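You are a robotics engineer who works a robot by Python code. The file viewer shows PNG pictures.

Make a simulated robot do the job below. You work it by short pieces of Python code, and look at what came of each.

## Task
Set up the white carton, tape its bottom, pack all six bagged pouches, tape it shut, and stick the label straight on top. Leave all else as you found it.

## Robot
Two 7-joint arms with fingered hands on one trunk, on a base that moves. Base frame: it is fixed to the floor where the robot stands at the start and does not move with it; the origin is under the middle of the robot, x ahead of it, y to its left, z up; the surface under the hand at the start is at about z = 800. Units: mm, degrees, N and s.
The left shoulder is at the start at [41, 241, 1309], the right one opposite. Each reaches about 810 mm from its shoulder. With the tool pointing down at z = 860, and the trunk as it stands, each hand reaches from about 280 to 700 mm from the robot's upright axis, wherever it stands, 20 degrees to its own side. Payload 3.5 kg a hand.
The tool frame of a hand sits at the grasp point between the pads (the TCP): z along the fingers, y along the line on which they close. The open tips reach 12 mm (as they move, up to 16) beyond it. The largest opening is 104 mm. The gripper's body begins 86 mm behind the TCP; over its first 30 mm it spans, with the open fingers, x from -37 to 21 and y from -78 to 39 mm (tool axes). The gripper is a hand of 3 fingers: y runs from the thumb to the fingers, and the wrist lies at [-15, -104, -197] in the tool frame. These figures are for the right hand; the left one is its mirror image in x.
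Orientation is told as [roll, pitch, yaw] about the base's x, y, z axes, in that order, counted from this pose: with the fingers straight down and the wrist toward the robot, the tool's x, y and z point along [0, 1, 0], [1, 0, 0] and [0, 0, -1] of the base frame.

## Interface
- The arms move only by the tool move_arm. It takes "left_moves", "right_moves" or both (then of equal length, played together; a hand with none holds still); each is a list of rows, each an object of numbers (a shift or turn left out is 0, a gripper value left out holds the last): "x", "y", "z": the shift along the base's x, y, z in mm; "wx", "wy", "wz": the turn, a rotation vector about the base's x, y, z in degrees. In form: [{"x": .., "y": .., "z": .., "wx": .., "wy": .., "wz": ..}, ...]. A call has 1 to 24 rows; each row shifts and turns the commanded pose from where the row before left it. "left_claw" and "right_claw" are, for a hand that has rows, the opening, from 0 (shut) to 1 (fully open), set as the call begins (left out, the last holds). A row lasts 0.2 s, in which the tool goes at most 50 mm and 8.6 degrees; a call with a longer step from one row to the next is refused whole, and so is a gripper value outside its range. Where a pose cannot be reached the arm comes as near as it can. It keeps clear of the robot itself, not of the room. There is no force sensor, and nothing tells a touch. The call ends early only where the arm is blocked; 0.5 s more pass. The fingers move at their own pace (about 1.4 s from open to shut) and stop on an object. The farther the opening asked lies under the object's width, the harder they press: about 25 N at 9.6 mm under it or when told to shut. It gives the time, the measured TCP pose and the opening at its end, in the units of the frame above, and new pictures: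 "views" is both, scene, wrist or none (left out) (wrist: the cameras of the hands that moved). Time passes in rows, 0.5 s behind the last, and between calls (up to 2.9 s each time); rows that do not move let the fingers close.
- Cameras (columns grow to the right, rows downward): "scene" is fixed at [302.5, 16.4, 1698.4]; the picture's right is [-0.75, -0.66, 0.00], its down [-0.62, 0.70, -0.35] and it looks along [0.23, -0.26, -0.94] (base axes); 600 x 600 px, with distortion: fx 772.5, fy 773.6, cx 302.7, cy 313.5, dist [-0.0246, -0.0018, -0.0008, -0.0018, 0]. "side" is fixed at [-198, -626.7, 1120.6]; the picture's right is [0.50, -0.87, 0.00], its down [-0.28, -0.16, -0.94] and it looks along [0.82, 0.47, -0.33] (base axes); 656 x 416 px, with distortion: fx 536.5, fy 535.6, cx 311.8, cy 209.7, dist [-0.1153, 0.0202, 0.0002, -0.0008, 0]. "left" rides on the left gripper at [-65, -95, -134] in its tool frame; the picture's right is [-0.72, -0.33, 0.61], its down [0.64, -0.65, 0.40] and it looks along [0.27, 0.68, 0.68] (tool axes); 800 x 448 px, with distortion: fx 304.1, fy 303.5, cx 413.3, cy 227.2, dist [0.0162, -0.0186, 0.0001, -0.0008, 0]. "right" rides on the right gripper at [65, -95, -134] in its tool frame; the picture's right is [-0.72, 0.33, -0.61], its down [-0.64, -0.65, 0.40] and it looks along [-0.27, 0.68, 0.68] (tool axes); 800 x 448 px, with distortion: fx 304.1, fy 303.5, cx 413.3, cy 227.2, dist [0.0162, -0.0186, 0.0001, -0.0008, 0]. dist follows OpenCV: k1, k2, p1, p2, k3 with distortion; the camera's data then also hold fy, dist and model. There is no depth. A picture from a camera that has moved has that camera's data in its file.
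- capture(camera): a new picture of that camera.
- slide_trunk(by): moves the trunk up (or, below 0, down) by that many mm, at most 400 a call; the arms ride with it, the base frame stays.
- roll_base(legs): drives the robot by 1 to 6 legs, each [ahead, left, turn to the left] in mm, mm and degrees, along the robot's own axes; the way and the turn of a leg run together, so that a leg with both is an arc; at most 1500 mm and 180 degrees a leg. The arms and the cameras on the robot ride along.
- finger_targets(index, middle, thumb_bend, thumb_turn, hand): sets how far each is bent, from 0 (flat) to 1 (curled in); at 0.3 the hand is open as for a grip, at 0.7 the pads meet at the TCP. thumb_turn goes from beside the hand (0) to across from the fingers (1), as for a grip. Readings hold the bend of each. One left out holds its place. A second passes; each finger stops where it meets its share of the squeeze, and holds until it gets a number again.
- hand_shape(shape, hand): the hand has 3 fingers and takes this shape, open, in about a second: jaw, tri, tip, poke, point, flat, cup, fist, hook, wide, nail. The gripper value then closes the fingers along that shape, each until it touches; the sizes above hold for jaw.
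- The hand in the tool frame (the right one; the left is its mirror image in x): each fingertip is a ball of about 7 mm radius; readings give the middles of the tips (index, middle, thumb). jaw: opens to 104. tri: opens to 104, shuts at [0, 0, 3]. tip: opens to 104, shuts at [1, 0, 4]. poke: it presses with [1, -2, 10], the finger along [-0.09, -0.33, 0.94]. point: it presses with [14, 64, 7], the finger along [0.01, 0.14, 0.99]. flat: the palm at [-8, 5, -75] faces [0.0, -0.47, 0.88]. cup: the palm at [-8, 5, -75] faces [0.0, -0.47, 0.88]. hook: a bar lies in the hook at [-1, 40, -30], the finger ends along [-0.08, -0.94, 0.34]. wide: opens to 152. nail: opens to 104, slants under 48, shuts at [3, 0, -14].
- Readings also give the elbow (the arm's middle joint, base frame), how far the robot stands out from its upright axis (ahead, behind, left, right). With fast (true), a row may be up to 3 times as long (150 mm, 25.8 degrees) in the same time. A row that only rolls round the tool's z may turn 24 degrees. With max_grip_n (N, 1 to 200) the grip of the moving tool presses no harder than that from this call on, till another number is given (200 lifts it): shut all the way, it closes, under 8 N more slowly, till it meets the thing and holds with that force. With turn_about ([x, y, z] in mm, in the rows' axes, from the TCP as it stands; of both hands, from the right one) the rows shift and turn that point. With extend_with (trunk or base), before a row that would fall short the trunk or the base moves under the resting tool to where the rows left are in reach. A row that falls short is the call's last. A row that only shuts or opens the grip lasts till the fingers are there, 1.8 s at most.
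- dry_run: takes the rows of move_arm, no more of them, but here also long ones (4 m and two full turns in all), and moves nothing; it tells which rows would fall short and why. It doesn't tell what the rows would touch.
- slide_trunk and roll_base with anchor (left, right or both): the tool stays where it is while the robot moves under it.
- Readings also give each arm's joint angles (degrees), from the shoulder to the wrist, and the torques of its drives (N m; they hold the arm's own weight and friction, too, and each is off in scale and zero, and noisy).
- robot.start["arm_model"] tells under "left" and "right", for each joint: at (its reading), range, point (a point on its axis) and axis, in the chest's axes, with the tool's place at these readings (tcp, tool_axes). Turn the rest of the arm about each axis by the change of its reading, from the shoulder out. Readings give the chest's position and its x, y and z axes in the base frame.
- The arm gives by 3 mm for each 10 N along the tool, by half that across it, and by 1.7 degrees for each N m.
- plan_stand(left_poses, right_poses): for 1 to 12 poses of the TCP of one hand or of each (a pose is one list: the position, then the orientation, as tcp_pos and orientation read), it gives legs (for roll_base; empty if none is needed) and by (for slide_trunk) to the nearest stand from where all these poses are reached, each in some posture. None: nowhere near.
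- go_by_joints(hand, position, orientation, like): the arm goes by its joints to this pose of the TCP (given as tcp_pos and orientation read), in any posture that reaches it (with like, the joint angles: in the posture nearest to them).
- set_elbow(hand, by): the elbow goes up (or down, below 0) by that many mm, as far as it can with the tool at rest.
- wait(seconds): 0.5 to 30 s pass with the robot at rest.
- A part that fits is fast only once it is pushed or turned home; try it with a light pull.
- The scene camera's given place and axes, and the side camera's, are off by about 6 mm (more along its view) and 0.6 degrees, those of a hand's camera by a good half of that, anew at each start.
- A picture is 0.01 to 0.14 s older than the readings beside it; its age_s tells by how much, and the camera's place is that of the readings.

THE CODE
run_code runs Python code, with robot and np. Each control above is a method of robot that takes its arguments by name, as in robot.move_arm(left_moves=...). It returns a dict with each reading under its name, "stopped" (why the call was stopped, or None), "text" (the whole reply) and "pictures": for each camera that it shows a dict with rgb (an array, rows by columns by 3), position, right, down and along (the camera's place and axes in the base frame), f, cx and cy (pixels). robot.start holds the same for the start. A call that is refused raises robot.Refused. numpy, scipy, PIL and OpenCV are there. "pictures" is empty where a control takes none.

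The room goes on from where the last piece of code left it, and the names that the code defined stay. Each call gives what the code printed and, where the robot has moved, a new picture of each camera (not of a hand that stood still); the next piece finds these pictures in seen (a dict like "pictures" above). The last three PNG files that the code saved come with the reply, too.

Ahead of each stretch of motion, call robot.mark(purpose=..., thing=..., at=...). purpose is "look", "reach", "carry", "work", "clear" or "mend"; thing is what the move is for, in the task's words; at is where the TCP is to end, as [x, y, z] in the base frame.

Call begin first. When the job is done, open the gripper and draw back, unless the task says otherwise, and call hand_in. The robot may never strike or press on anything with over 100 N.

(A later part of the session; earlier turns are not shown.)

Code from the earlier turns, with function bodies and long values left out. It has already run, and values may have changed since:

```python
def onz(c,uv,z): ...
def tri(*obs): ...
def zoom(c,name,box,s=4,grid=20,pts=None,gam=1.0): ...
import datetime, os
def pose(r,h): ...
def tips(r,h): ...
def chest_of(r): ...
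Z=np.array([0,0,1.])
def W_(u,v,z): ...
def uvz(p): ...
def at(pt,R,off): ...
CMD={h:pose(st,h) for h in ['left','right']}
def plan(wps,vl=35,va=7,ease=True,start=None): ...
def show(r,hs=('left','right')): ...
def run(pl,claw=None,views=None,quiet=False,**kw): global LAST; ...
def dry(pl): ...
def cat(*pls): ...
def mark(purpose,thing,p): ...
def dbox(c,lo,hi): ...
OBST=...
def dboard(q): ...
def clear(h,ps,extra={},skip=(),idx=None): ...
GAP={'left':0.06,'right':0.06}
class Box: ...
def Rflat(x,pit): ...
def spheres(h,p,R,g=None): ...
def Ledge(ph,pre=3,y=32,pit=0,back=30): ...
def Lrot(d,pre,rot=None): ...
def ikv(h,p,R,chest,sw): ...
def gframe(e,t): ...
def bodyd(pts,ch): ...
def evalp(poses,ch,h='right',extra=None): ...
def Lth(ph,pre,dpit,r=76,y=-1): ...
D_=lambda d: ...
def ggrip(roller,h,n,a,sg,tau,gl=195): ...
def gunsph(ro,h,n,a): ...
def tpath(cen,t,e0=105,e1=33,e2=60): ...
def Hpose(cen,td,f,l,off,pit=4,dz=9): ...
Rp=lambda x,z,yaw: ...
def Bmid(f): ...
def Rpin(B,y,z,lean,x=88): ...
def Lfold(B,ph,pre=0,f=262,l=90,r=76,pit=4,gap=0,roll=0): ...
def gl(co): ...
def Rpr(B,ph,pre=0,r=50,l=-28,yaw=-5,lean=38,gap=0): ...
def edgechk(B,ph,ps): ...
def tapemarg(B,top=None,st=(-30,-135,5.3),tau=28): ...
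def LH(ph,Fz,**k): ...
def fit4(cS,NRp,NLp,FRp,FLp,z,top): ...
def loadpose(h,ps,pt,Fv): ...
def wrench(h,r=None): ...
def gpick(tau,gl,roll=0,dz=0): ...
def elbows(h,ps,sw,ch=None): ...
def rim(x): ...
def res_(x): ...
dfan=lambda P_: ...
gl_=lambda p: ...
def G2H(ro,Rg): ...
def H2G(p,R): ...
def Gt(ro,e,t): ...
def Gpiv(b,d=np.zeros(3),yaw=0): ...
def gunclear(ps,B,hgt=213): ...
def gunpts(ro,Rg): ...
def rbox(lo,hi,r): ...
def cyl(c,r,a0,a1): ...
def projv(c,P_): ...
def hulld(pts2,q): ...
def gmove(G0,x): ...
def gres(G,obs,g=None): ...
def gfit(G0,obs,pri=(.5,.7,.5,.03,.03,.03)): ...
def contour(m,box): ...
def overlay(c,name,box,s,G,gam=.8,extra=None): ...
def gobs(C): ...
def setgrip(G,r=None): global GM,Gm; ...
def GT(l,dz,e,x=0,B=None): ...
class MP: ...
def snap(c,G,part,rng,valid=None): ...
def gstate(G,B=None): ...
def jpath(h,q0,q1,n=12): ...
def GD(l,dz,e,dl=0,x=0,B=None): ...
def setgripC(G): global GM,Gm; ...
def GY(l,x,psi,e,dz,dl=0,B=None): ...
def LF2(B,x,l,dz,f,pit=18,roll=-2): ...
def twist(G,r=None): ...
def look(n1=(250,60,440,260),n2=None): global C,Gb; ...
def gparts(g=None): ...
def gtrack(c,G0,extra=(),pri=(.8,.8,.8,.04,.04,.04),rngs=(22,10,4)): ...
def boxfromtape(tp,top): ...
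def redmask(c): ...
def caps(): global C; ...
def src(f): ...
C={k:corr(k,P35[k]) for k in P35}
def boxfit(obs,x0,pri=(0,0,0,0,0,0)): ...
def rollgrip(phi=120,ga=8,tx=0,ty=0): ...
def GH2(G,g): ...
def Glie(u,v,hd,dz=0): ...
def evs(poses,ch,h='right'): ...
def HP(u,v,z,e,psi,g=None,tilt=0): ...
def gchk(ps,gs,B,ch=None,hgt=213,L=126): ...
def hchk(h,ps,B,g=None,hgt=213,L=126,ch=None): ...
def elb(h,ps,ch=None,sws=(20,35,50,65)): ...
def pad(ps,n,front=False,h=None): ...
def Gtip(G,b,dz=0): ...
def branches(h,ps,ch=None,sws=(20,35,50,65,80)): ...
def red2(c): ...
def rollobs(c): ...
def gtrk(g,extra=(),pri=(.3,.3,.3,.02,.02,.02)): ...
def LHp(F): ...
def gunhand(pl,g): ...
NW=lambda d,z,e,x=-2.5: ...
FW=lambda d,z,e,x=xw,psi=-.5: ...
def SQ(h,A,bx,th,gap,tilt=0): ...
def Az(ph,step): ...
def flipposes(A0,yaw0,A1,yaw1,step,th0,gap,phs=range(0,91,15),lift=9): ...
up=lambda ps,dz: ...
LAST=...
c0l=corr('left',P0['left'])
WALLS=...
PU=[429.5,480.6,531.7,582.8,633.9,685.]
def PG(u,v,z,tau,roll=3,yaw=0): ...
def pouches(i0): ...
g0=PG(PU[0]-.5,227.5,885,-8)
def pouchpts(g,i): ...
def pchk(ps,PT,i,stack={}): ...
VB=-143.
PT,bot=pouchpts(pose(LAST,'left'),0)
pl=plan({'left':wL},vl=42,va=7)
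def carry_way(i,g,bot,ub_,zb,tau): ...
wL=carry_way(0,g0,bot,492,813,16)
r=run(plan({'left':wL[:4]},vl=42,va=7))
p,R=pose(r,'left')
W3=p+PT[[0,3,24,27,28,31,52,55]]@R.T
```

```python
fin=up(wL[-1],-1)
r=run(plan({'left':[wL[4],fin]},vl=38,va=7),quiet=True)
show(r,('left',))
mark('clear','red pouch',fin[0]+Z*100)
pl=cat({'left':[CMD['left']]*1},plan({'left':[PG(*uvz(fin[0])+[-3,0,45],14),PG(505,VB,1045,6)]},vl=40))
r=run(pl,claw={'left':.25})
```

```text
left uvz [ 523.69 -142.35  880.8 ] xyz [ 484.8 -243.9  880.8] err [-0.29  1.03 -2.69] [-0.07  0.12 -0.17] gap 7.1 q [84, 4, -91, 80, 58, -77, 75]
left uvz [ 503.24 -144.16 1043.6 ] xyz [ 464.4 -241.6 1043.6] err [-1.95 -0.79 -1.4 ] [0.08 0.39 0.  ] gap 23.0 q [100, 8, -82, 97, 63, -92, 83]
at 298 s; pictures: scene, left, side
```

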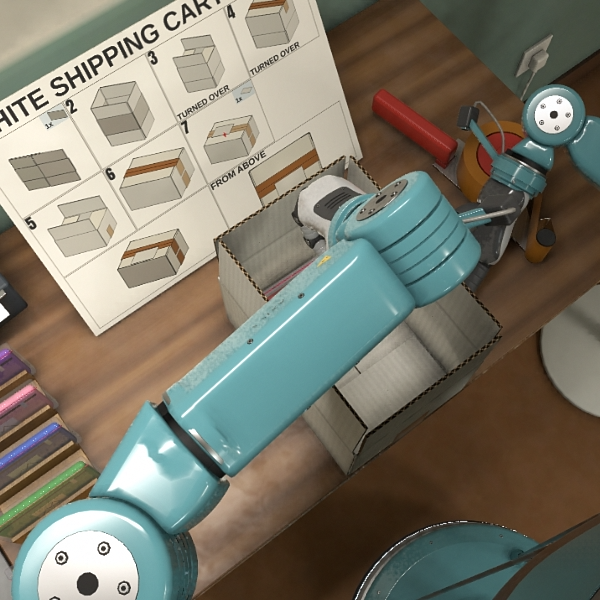

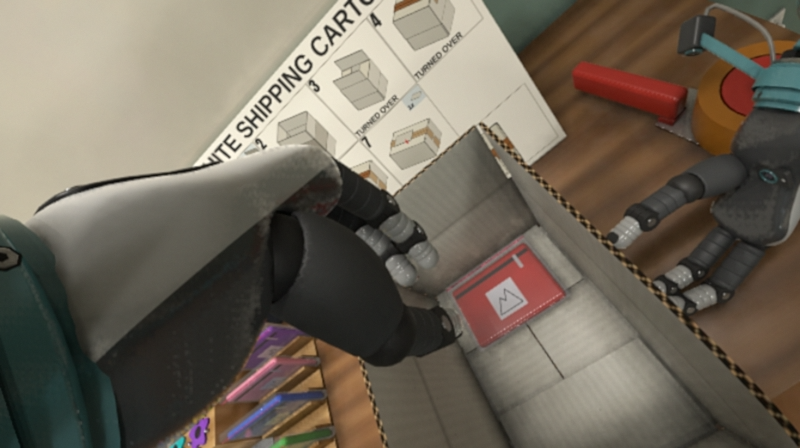

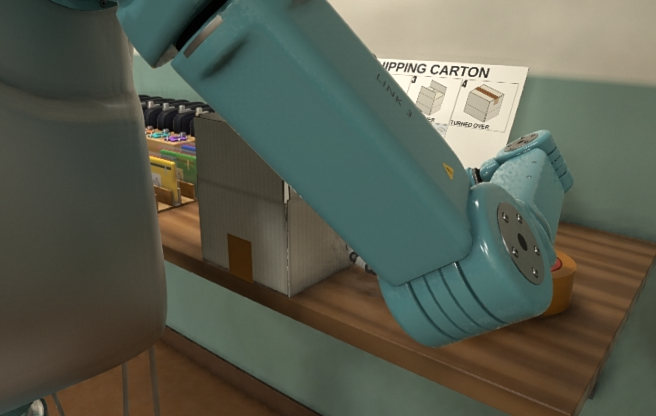

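```python
caps();print([uvz(onz(C['left'],q,817)).round() for q in ((480,347),(566,294),(524,241),(452,289))])
NAMES=['red','yellow','green','blue','pink','purple']
def fetch(i):
    g=PG(PU[i]-.5,227.5,885,-8 if i<4 else -12);u0=uvz(CMD['left'][0])[0]
    w=[PG(u0*.8+PU[i]*.2,-40,1062,2),PG(u0*.3+PU[i]*.7,140,1005,-5),up(g,48),g]
    pl=plan({'left':w},vl=42,va=7);GAP['left']=.25;clear('left',pl['left'],extra={**WALLS,**pouches(i+1)},skip=('rack',));m=evs(pl['left'],chest_of(LAST),'left');print(len(pl['left']),m[0]);assert m[0]>6
    mark('reach',NAMES[i]+' pouch',g[0]);run(pl,quiet=True)
    r=run({'left':[CMD['left']]},claw={'left':0},max_grip_n=10);assert 5<r['left_finger_gap']<12,r['left_finger_gap']
    return g
def pack(i,g,ub_,zb,tau,stack={}):
    PT,bot=pouchpts(pose(LAST,'left'),i);w=carry_way(i,g,bot,ub_,zb,tau);pl=plan({'left':w},vl=42,va=7);GAP['left']=.1
    pchk(pl['left'],PT,i,stack);clear('left',pl['left'],extra={**WALLS,**pouches(i+1)},skip=('rack',));m=evs(pl['left'],chest_of(LAST),'left');print(len(pl['left']),m[0]);assert m[0]>6
    return w,pl
def place(i,w,pl,tau):
    mark('carry',NAMES[i]+' pouch into the carton',w[-1][0]);r=run(pl);assert r['left_finger_gap']>5
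    f=uvz(w[-1][0]);um=min(max(f[0]-15,450),505);mark('clear',NAMES[i]+' pouch',W_(um,VB,1045))
    return run(cat({'left':[CMD['left']]},plan({'left':[PG(f[0]+(-3 if tau<25 else 8),VB,f[2]+45,tau-2),PG(um,VB,1045,tau*.45)]},vl=40)),claw={'left':.25})
g=fetch(1)
w,pl=pack(1,g,502,824,16)
```

```text
[array([519., -84., 817.]), array([ 516., -199.,  817.]), array([ 594., -200.,  817.]), array([599., -89., 817.])]
left clear {'left': (35, 1, 1), 'p2': (6, 11, 4), 'p3': (52, 11, 6)}
12 15
left uvz [479.22 228.22 884.  ] xyz [515.1 128.1 884. ] err [-0.72  0.88 -1.  ] [-0.06  0.22 -0.41] gap 3.9 q [71, 76, -88, 119, 32, -42, 64]
Traceback (most recent call last):
  File "code234", line 19, in <module>
    g=fetch(1)
  File "code234", line 9, in fetch
    r=run({'left':[CMD['left']]},claw={'left':0},max_grip_n=10);assert 5<r['left_finger_gap']<12,r['left_finger_gap']
                                                                       ^^^^^^^^^^^^^^^^^^^^^^^^^
AssertionError: 3.9
at 302 s; pictures: scene, left, side
```

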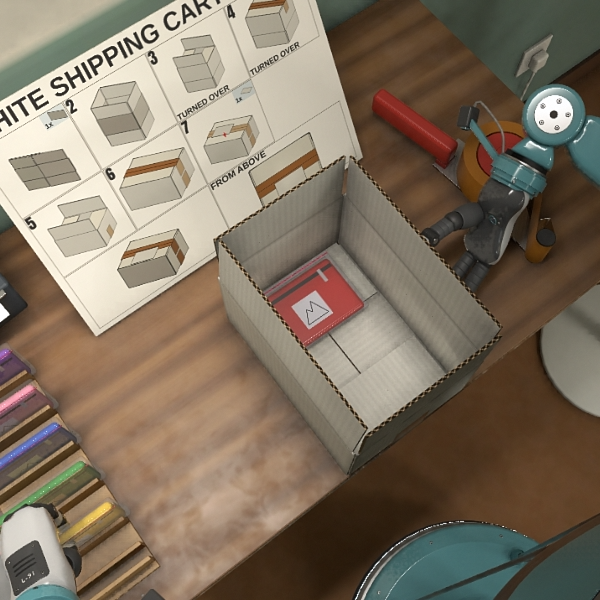

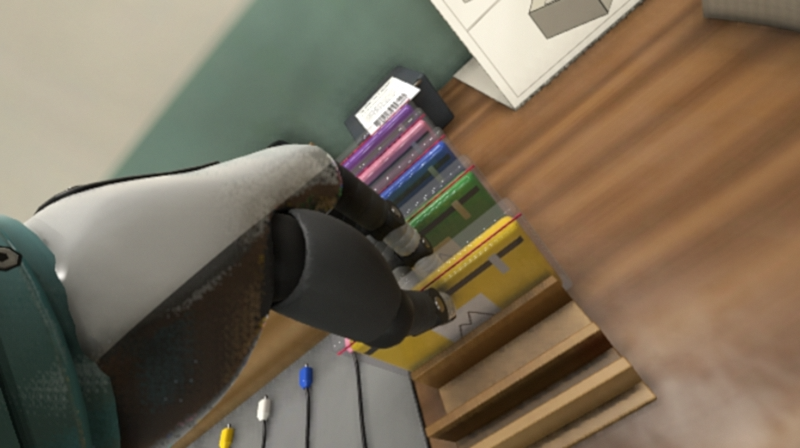

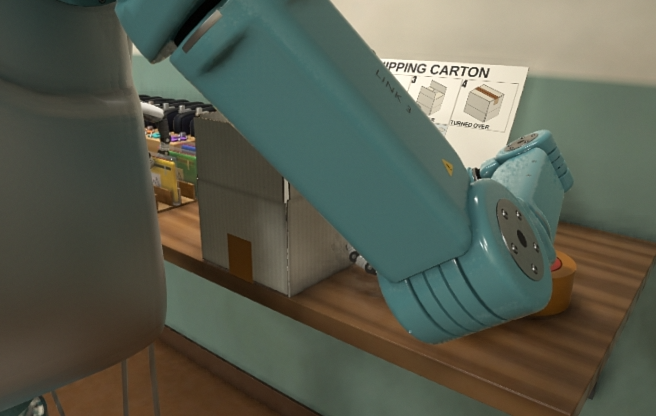

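```python
print(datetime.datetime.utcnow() if hasattr(datetime,'datetime') else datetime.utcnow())
print(LAST['clock'],LAST['left_fingertips'],LAST['left_bend'],uvz(tips(LAST,'left')))
caps();zoom(C['left'],'a.png',(300,150,620,420),3.6,20,None,.7)
```

```text
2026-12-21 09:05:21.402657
302.2 [[-5.9, 9.9, 4.8], [11.3, 11.1, 3.5], [-0.8, -12.8, 3.4]] [0.66, 0.67, 0.68, 1.0] [[489.59 222.   880.91]
 [490.85 239.24 881.44]
 [466.99 227.33 878.94]]
at 302 s; pictures: a.png
```

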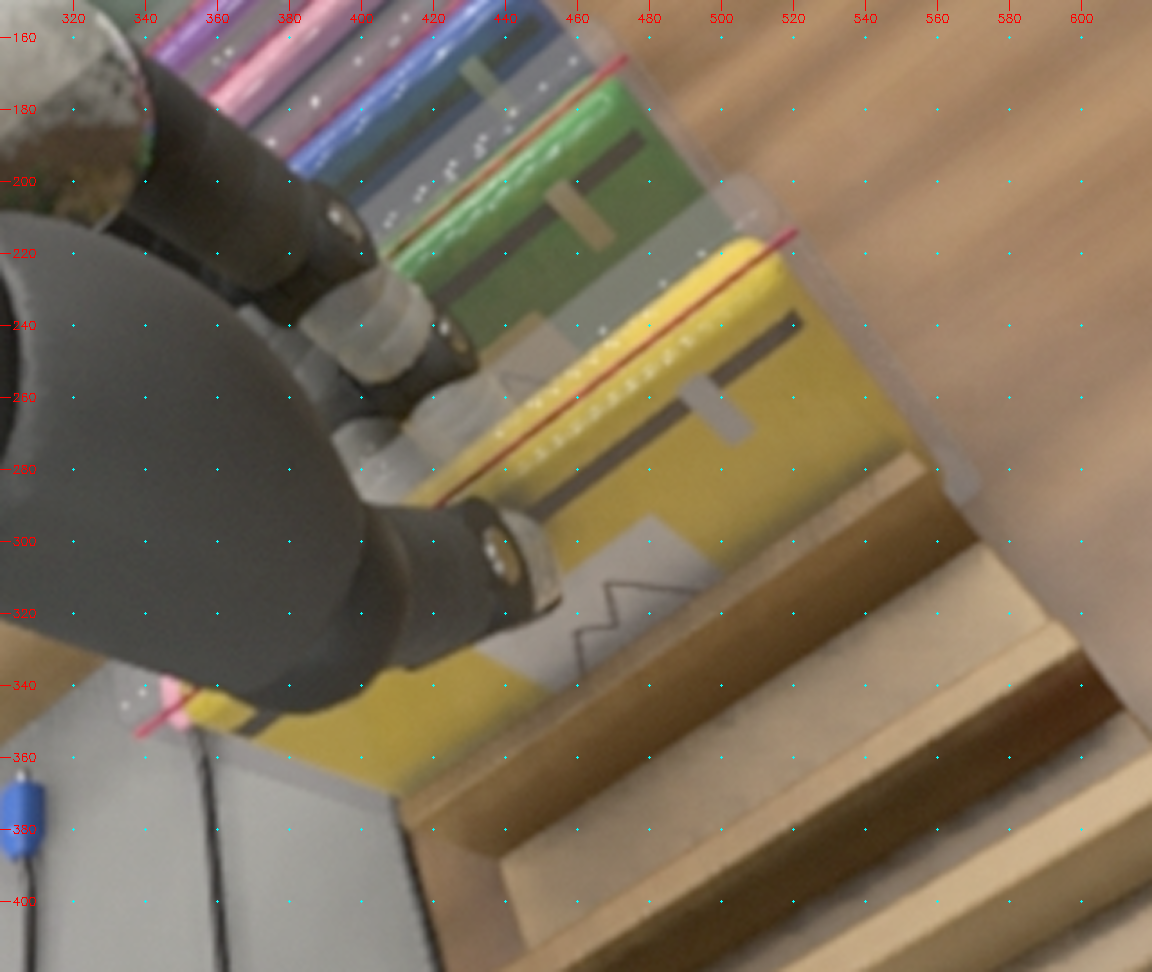

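```python
def tipgap(r,h='left'):
    t=np.array(r[h+'_fingertips']);return (t[0,1]+t[1,1])/2-t[2,1]
def fetch(i):
    g=PG(PU[i]-.5,227.5,885,-8 if i<4 else -12);u0=uvz(CMD['left'][0])[0]
    w=[PG(u0*.8+PU[i]*.2,-40,1062,2),PG(u0*.3+PU[i]*.7,140,1005,-5),up(g,48),g]
    pl=plan({'left':w},vl=42,va=7);GAP['left']=.25;clear('left',pl['left'],extra={**WALLS,**pouches(i+1)},skip=('rack',));m=evs(pl['left'],chest_of(LAST),'left');print(len(pl['left']),m[0]);assert m[0]>6
    mark('reach',NAMES[i]+' pouch',g[0]);run(pl,quiet=True)
    r=run({'left':[CMD['left']]},claw={'left':0},max_grip_n=10);print('tips apart',tipgap(r));assert 20<tipgap(r)<27
    return g
def place(i,w,pl,tau):
    mark('carry',NAMES[i]+' pouch into the carton',w[-1][0]);r=run(pl);assert tipgap(r)>20
    f=uvz(w[-1][0]);um=min(max(f[0]-15,450),505);mark('clear',NAMES[i]+' pouch',W_(um,VB,1045))
    return run(cat({'left':[CMD['left']]},plan({'left':[PG(f[0]+(-3 if tau<25 else 8),VB,f[2]+45,tau-2),PG(um,VB,1045,tau*.45)]},vl=40)),claw={'left':.25})
g=CMD['left'];w,pl=pack(1,g,497,822,16)
r=place(1,w,pl,16)
```

```text
pouch {'left': (15, 19), 'right': (18, 15), 'p2': (37, 0)} board 171
left clear {'far': (13, 19, 9), 'left': (21, 19, 15), 'right': (24, 19, 17), 'p2': (19, 0, 4)}
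20 16
left uvz [ 527.49 -140.96  892.4 ] xyz [ 488.8 -243.3  892.4] err [ 0.36  0.29 -1.53] [-0.02 -0.1  -0.5 ] gap 3.9 q [86, 5, -92, 80, 60, -76, 75]
left uvz [ 503.5  -144.42 1043.7 ] xyz [ 464.6 -241.9 1043.7] err [-1.75 -1.09 -1.3 ] [-0.13  0.33  0.03] gap 27.3 q [100, 8, -83, 96, 64, -90, 83]
at 310 s; pictures: scene, left, side
```

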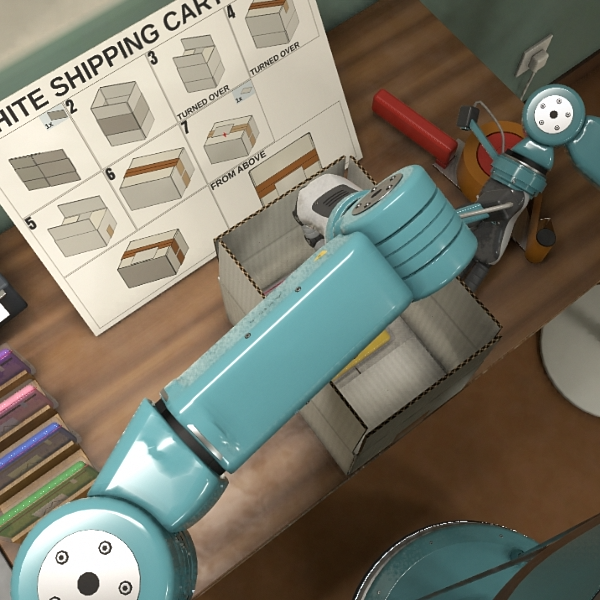

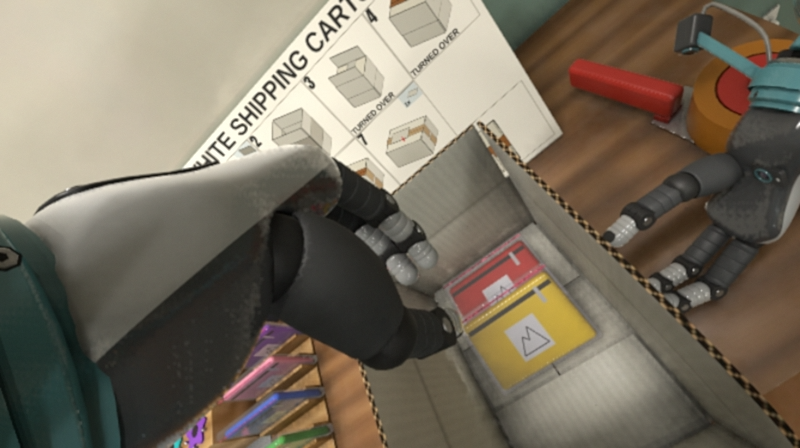

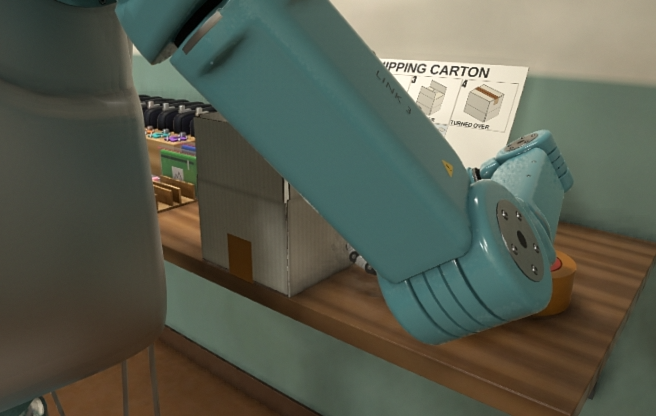

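```python
caps();print([uvz(onz(C['left'],q,z)).round() for q,z in (((505,390),815),((597,335),815),((546,273),830),((464,324),830))])
g=fetch(2)
w,pl=pack(2,g,490,831,16)
r=place(2,w,pl,16)
```

```text
[array([466., -84., 815.]), array([ 466., -197.,  815.]), array([ 540., -197.,  830.]), array([544., -85., 830.])]
left clear {'left': (35, 1, 1), 'p3': (6, 11, 4), 'p4': (52, 11, 6)}
12 23
left uvz [529.96 226.1  882.6 ] xyz [564.4 115.9 882.6] err [-1.49 -1.13 -2.4 ] [-0.06  0.22 -0.11] gap 10.1 q [76, 68, -89, 109, 38, -41, 60]
tips apart 23.45
pouch {'left': (13, 13), 'right': (20, 18), 'p3': (37, 1)} board 163
left clear {'far': (21, 18, 9), 'left': (27, 18, 15), 'right': (30, 18, 17), 'p3': (20, 0, 4)}
19 21
left uvz [ 519.26 -142.64  901.3 ] xyz [ 480.4 -243.3  901.3] err [ 0.1   0.8  -0.49] [-0.07  0.12 -0.17] gap 9.3 q [88, 5, -93, 83, 62, -77, 78]
left uvz [ 503.84 -141.59 1043.8 ] xyz [ 465.5 -239.2 1043.8] err [-0.19  1.47 -1.2 ] [ 0.12  0.08 -0.01] gap 26.8 q [103, 8, -86, 96, 67, -88, 84]
at 321 s; pictures: scene, side
```

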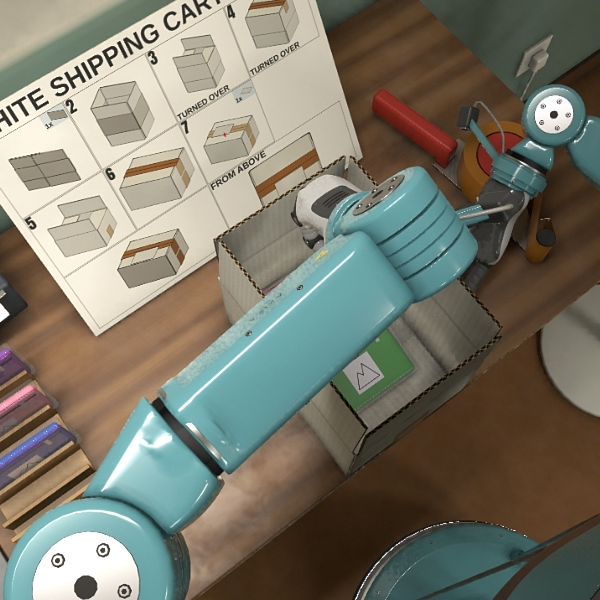

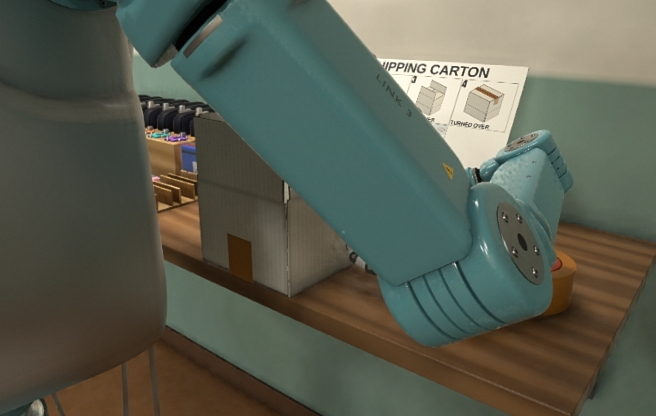

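```python
caps();zoom(C['left'],'a.png',(380,110,780,448),2.8,20,[W_(u,v,815) for u in (400,450,500,550,600) for v in (-84,-200)],.8)
```

```text
at 321 s; pictures: a.png
```

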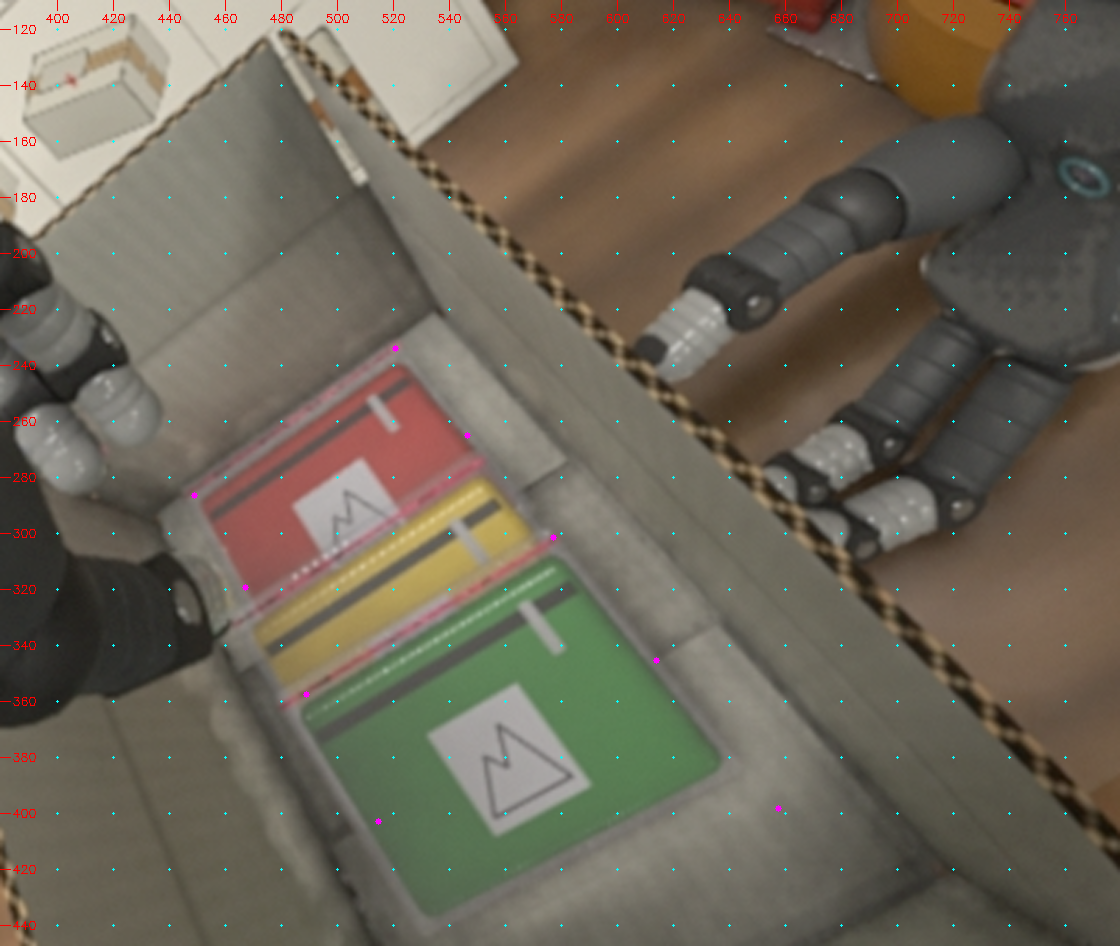

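```python
g=fetch(3)
w,pl=pack(3,g,511,836,9)
r=place(3,w,pl,9)
caps();zoom(C['left'],'a.png',(380,110,780,448),2.2,20,[W_(u,v,815) for u in (400,450,500,550,600) for v in (-84,-200)],.8)
```

```text
left clear {'left': (35, 1, 1), 'p4': (6, 12, 4), 'p5': (52, 12, 6)}
13 30
left uvz [581.52 227.5  884.3 ] xyz [615.2 107.  884.3] err [-0.77  0.16 -0.7 ] [-0.04  0.31 -0.21] gap 10.3 q [81, 60, -92, 97, 46, -38, 54]
tips apart 25.85
pouch {'left': (15, 18), 'right': (19, 15), 'p4': (37, 0)} board 120
left clear {'far': (18, 18, 9), 'left': (30, 18, 15), 'right': (32, 18, 17), 'p4': (20, 0, 4)}
19 26
left uvz [ 531.38 -143.03  910.9 ] xyz [ 492.2 -246.1  910.9] err [-1.07 -0.8  -0.47] [-0.17  0.14 -0.07] gap 9.8 q [91, 6, -96, 87, 56, -75, 83]
left uvz [ 503.45 -141.67 1042.5 ] xyz [ 465.1 -239.2 1042.5] err [-1.25  1.61 -2.5 ] [-0.19  0.09 -0.09] gap 23.8 q [105, 9, -88, 100, 65, -87, 88]
at 332 s; pictures: scene, left, side, a.png
```

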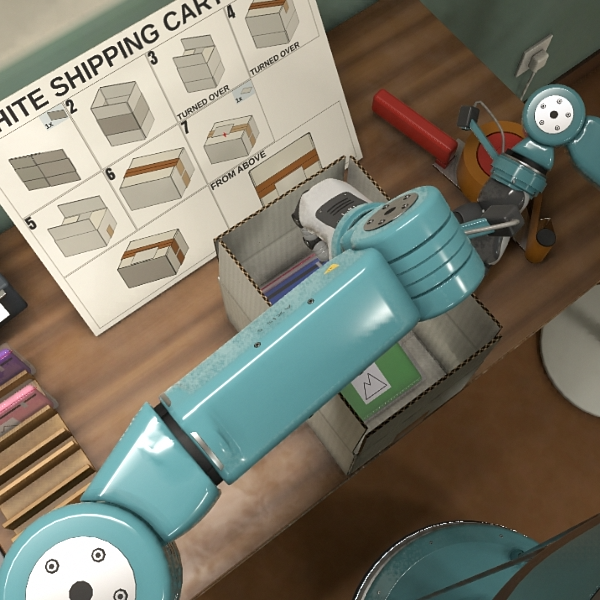

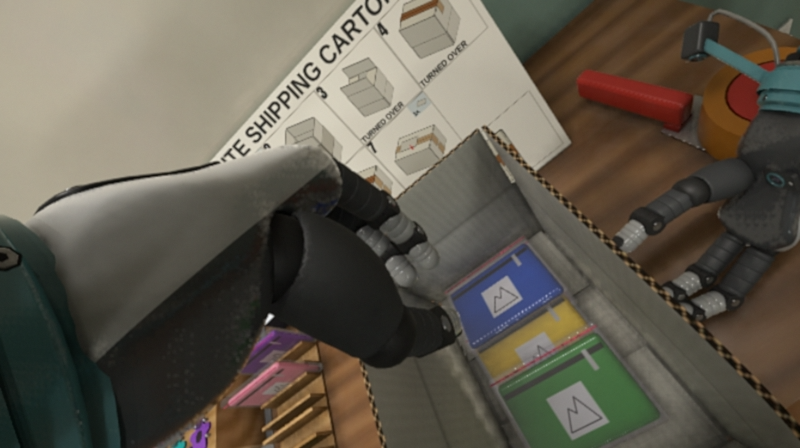

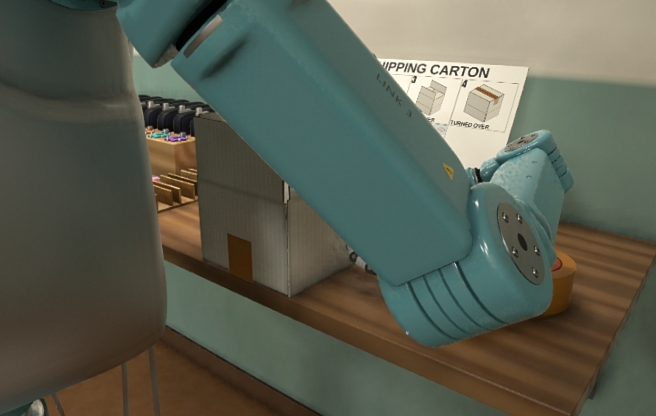

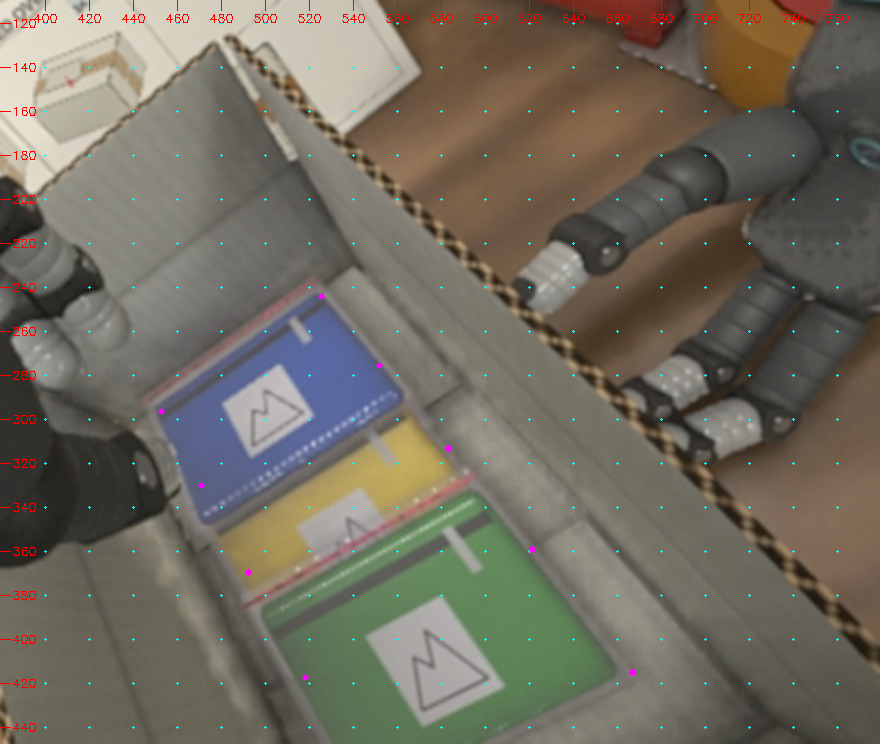

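```python
g=fetch(4)
w,pl=pack(4,g,490,835,13)
r=place(4,w,pl,13)
caps();P42=dict(C);zoom(C['left'],'a.png',(380,110,780,448),2.2,20,[W_(u,v,815) for u in (400,450,500,550,600) for v in (-84,-200)],.8)
```

```text
left clear {'left': (35, 1, 1), 'p5': (8, 12, 4)}
13 30
left uvz [633.06 227.48 883.  ] xyz [665.7  96.7 883. ] err [-0.34  0.05 -2.  ] [ 0.16  0.27 -0.38] gap 5.3 q [80, 53, -92, 84, 45, -33, 52]
tips apart 22.049999999999997
pouch {'left': (15, 19), 'right': (19, 16), 'p5': (37, 0)} board 88
left clear {'far': (23, 19, 9), 'left': (27, 19, 15), 'right': (31, 19, 17), 'p5': (21, 0, 4)}
20 26
left uvz [ 521.13 -142.77  903.8 ] xyz [ 482.2 -243.8  903.8] err [-0.47 -0.9  -1.51] [-0.08  0.12 -0.08] gap 4.4 q [92, 6, -98, 86, 62, -74, 82]
left uvz [ 503.91 -143.93 1042.7 ] xyz [ 465.1 -241.5 1042.7] err [-1.25 -0.69 -2.3 ] [ 0.09  0.44 -0.2 ] gap 28.4 q [105, 8, -88, 97, 67, -86, 86]
at 344 s; pictures: scene, left, side, a.png
```

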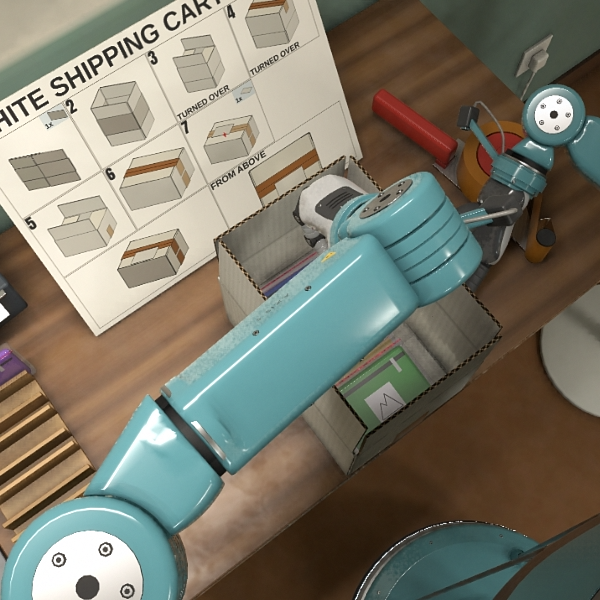

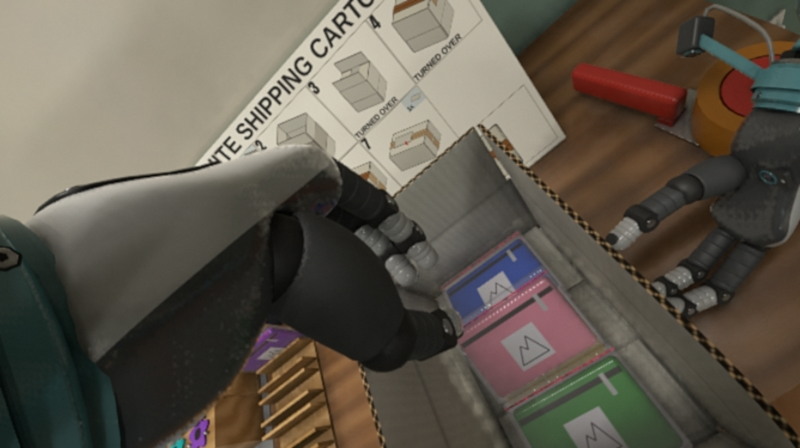

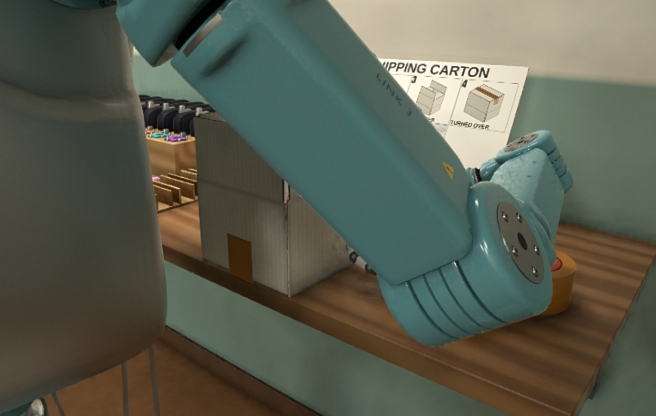

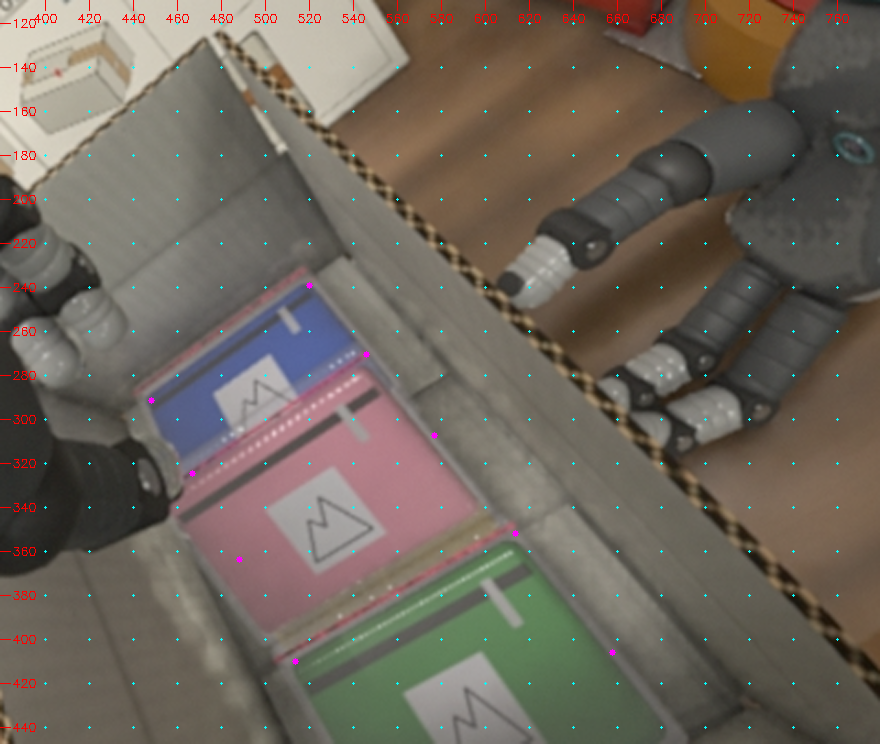

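```python
zoom(c0l,'a.png',(400,130,520,250),8,10,None,.8);zoom(C['scene'],'b.png',(0,250,70,390),7,10,None,.6)
p,e=tri((c0l,(479.5,197.5)),(C['scene'],(9.5,314.5)));print(uvz(p),e)
```

```text
[729.57 152.65 879.22] [0.58 0.58]
at 344 s; pictures: a.png, b.png
```

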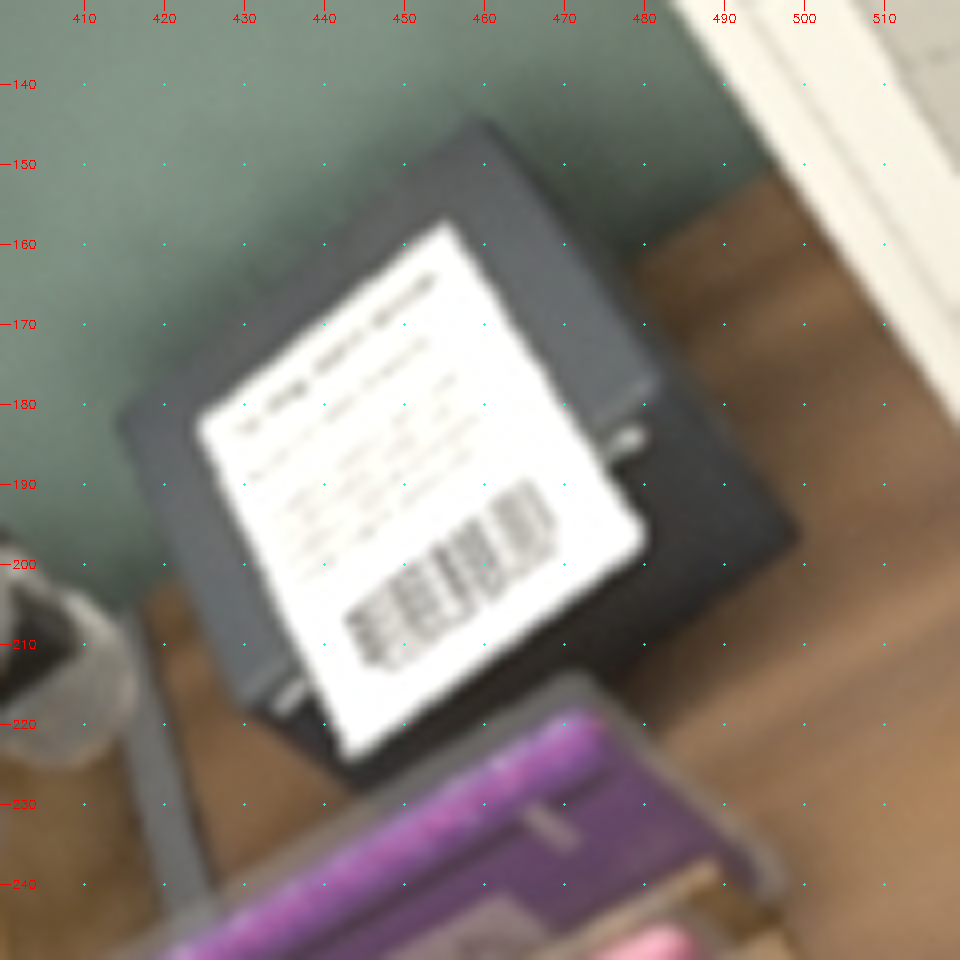

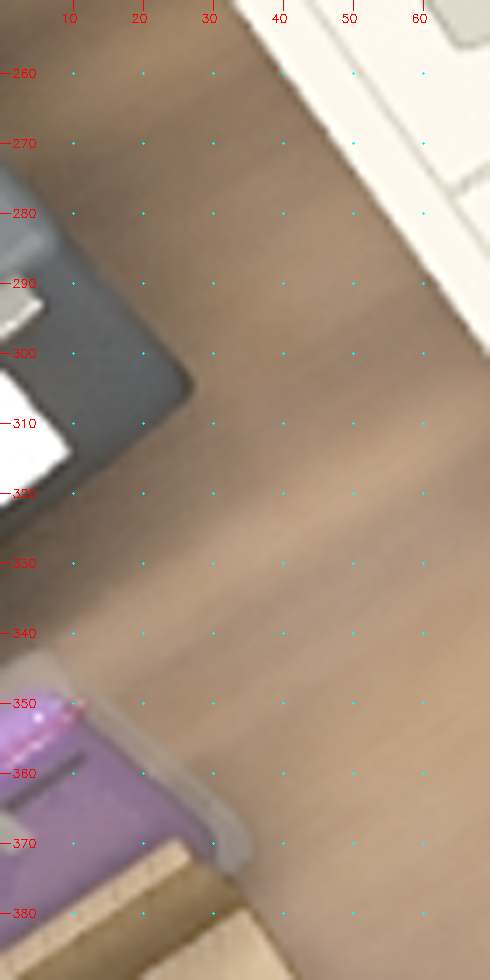

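```python
OBST['printer']=((755,120,800),(880,260,895));OBST['label']=((728,148,876),(850,235,896))
g=fetch(5);caps();P43=dict(C);zoom(C['left'],'a.png',(300,40,620,300),3.8,20,None,.8)
w,pl=pack(5,g,448,831,19)
```

```text
left clear {'printer': (34, 12, 4), 'label': (8, 12, 4), 'far': (59, 2, 0), 'left': (35, 1, 1)}
13 31
left uvz [683.03 227.64 885.2 ] xyz [714.7  86.9 885.2] err [-1.41  0.43  0.2 ] [ 0.14  0.18 -0.08] gap 7.6 q [83, 43, -93, 68, 57, -29, 40]
tips apart 22.0
pouch {'left': (15, 20), 'right': (19, 18)} board 73
left clear {'printer': (45, 0, 4), 'label': (23, 0, 4), 'far': (50, 20, 9), 'left': (25, 20, 15), 'right': (31, 20, 17)}
21 24
at 348 s; pictures: scene, left, side, a.png
```

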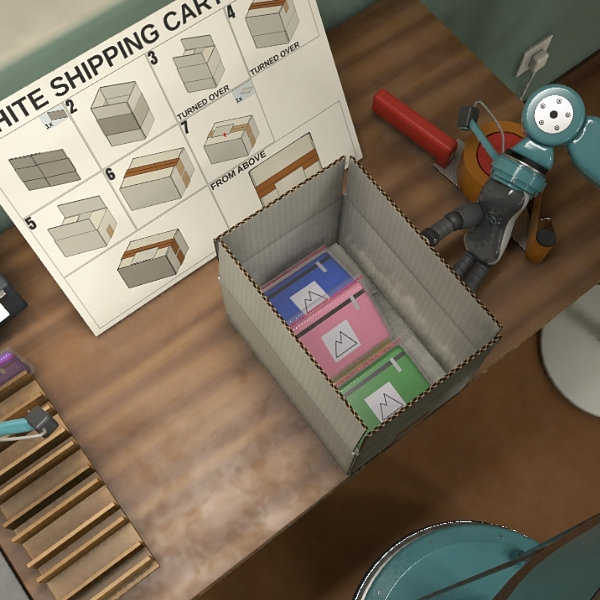

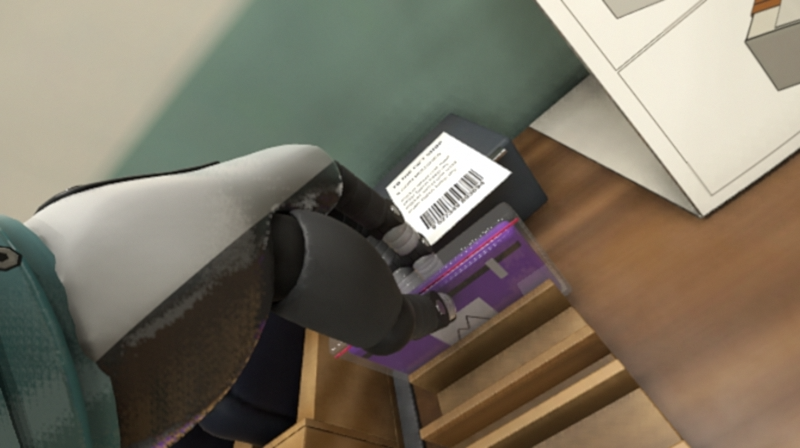

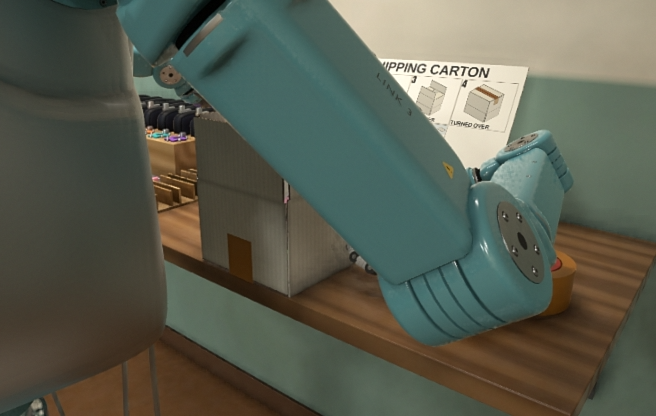

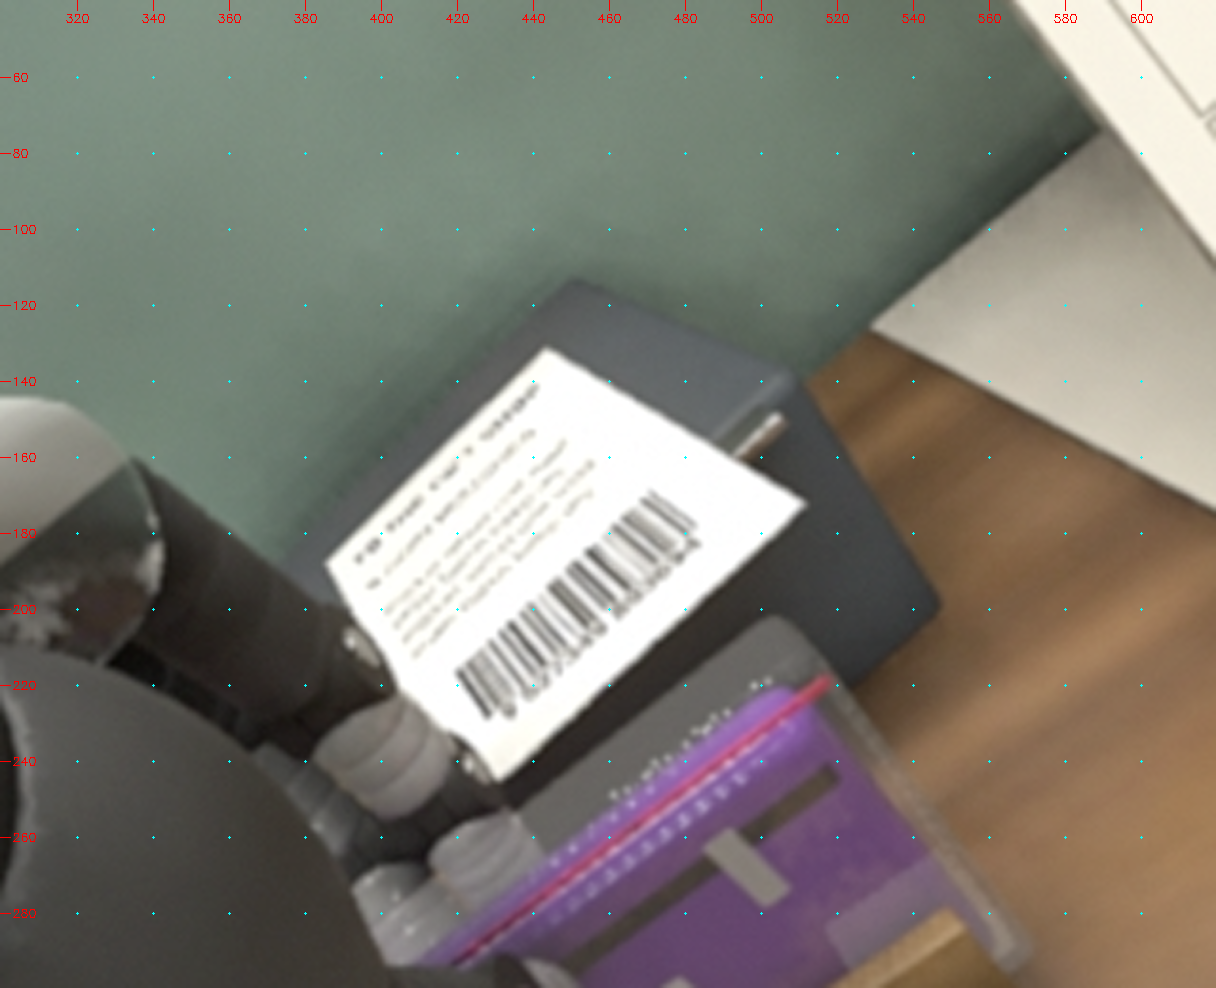

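```python
r=place(5,w,pl,19)
caps();P44=dict(C);zoom(C['left'],'a.png',(380,80,800,448),2.2,20,[W_(u,v,815) for u in (400,450,500,550,600) for v in (-84,-200)],.8)
LB=[tri((c0l,a),(P43['left'],b)) for a,b in (((480,197.5),(512,172.5)),((443,225),(431,245.5)),((424.3,183),(385.3,188)),((455.3,157.3),(443.5,131)))]
for p,e in LB: print(uvz(p).round(1),e.round(1))
```

```text
left uvz [ 486.48 -140.53  897.8 ] xyz [ 448.7 -234.7  897.8] err [-0.15  1.14 -2.24] [-0.09  0.02 -0.27] gap 7.6 q [92, 7, -98, 89, 67, -76, 83]
left uvz [ 470.17 -146.1  1043.1 ] xyz [ 431.6 -236.9 1043.1] err [-2.27 -2.7  -1.9 ] [ 0.24  0.21 -0.03] gap 25.4 q [107, 8, -89, 102, 72, -87, 91]
[730.7 152.7 876.3] [0.5 0.5]
[709.4 219.6 889.4] [4.4 4.4]
[838.5 241.9 875.9] [0.5 0.5]
[846.8 165.3 876.4] [0.5 0.5]
at 356 s; pictures: scene, left, side, a.png
```

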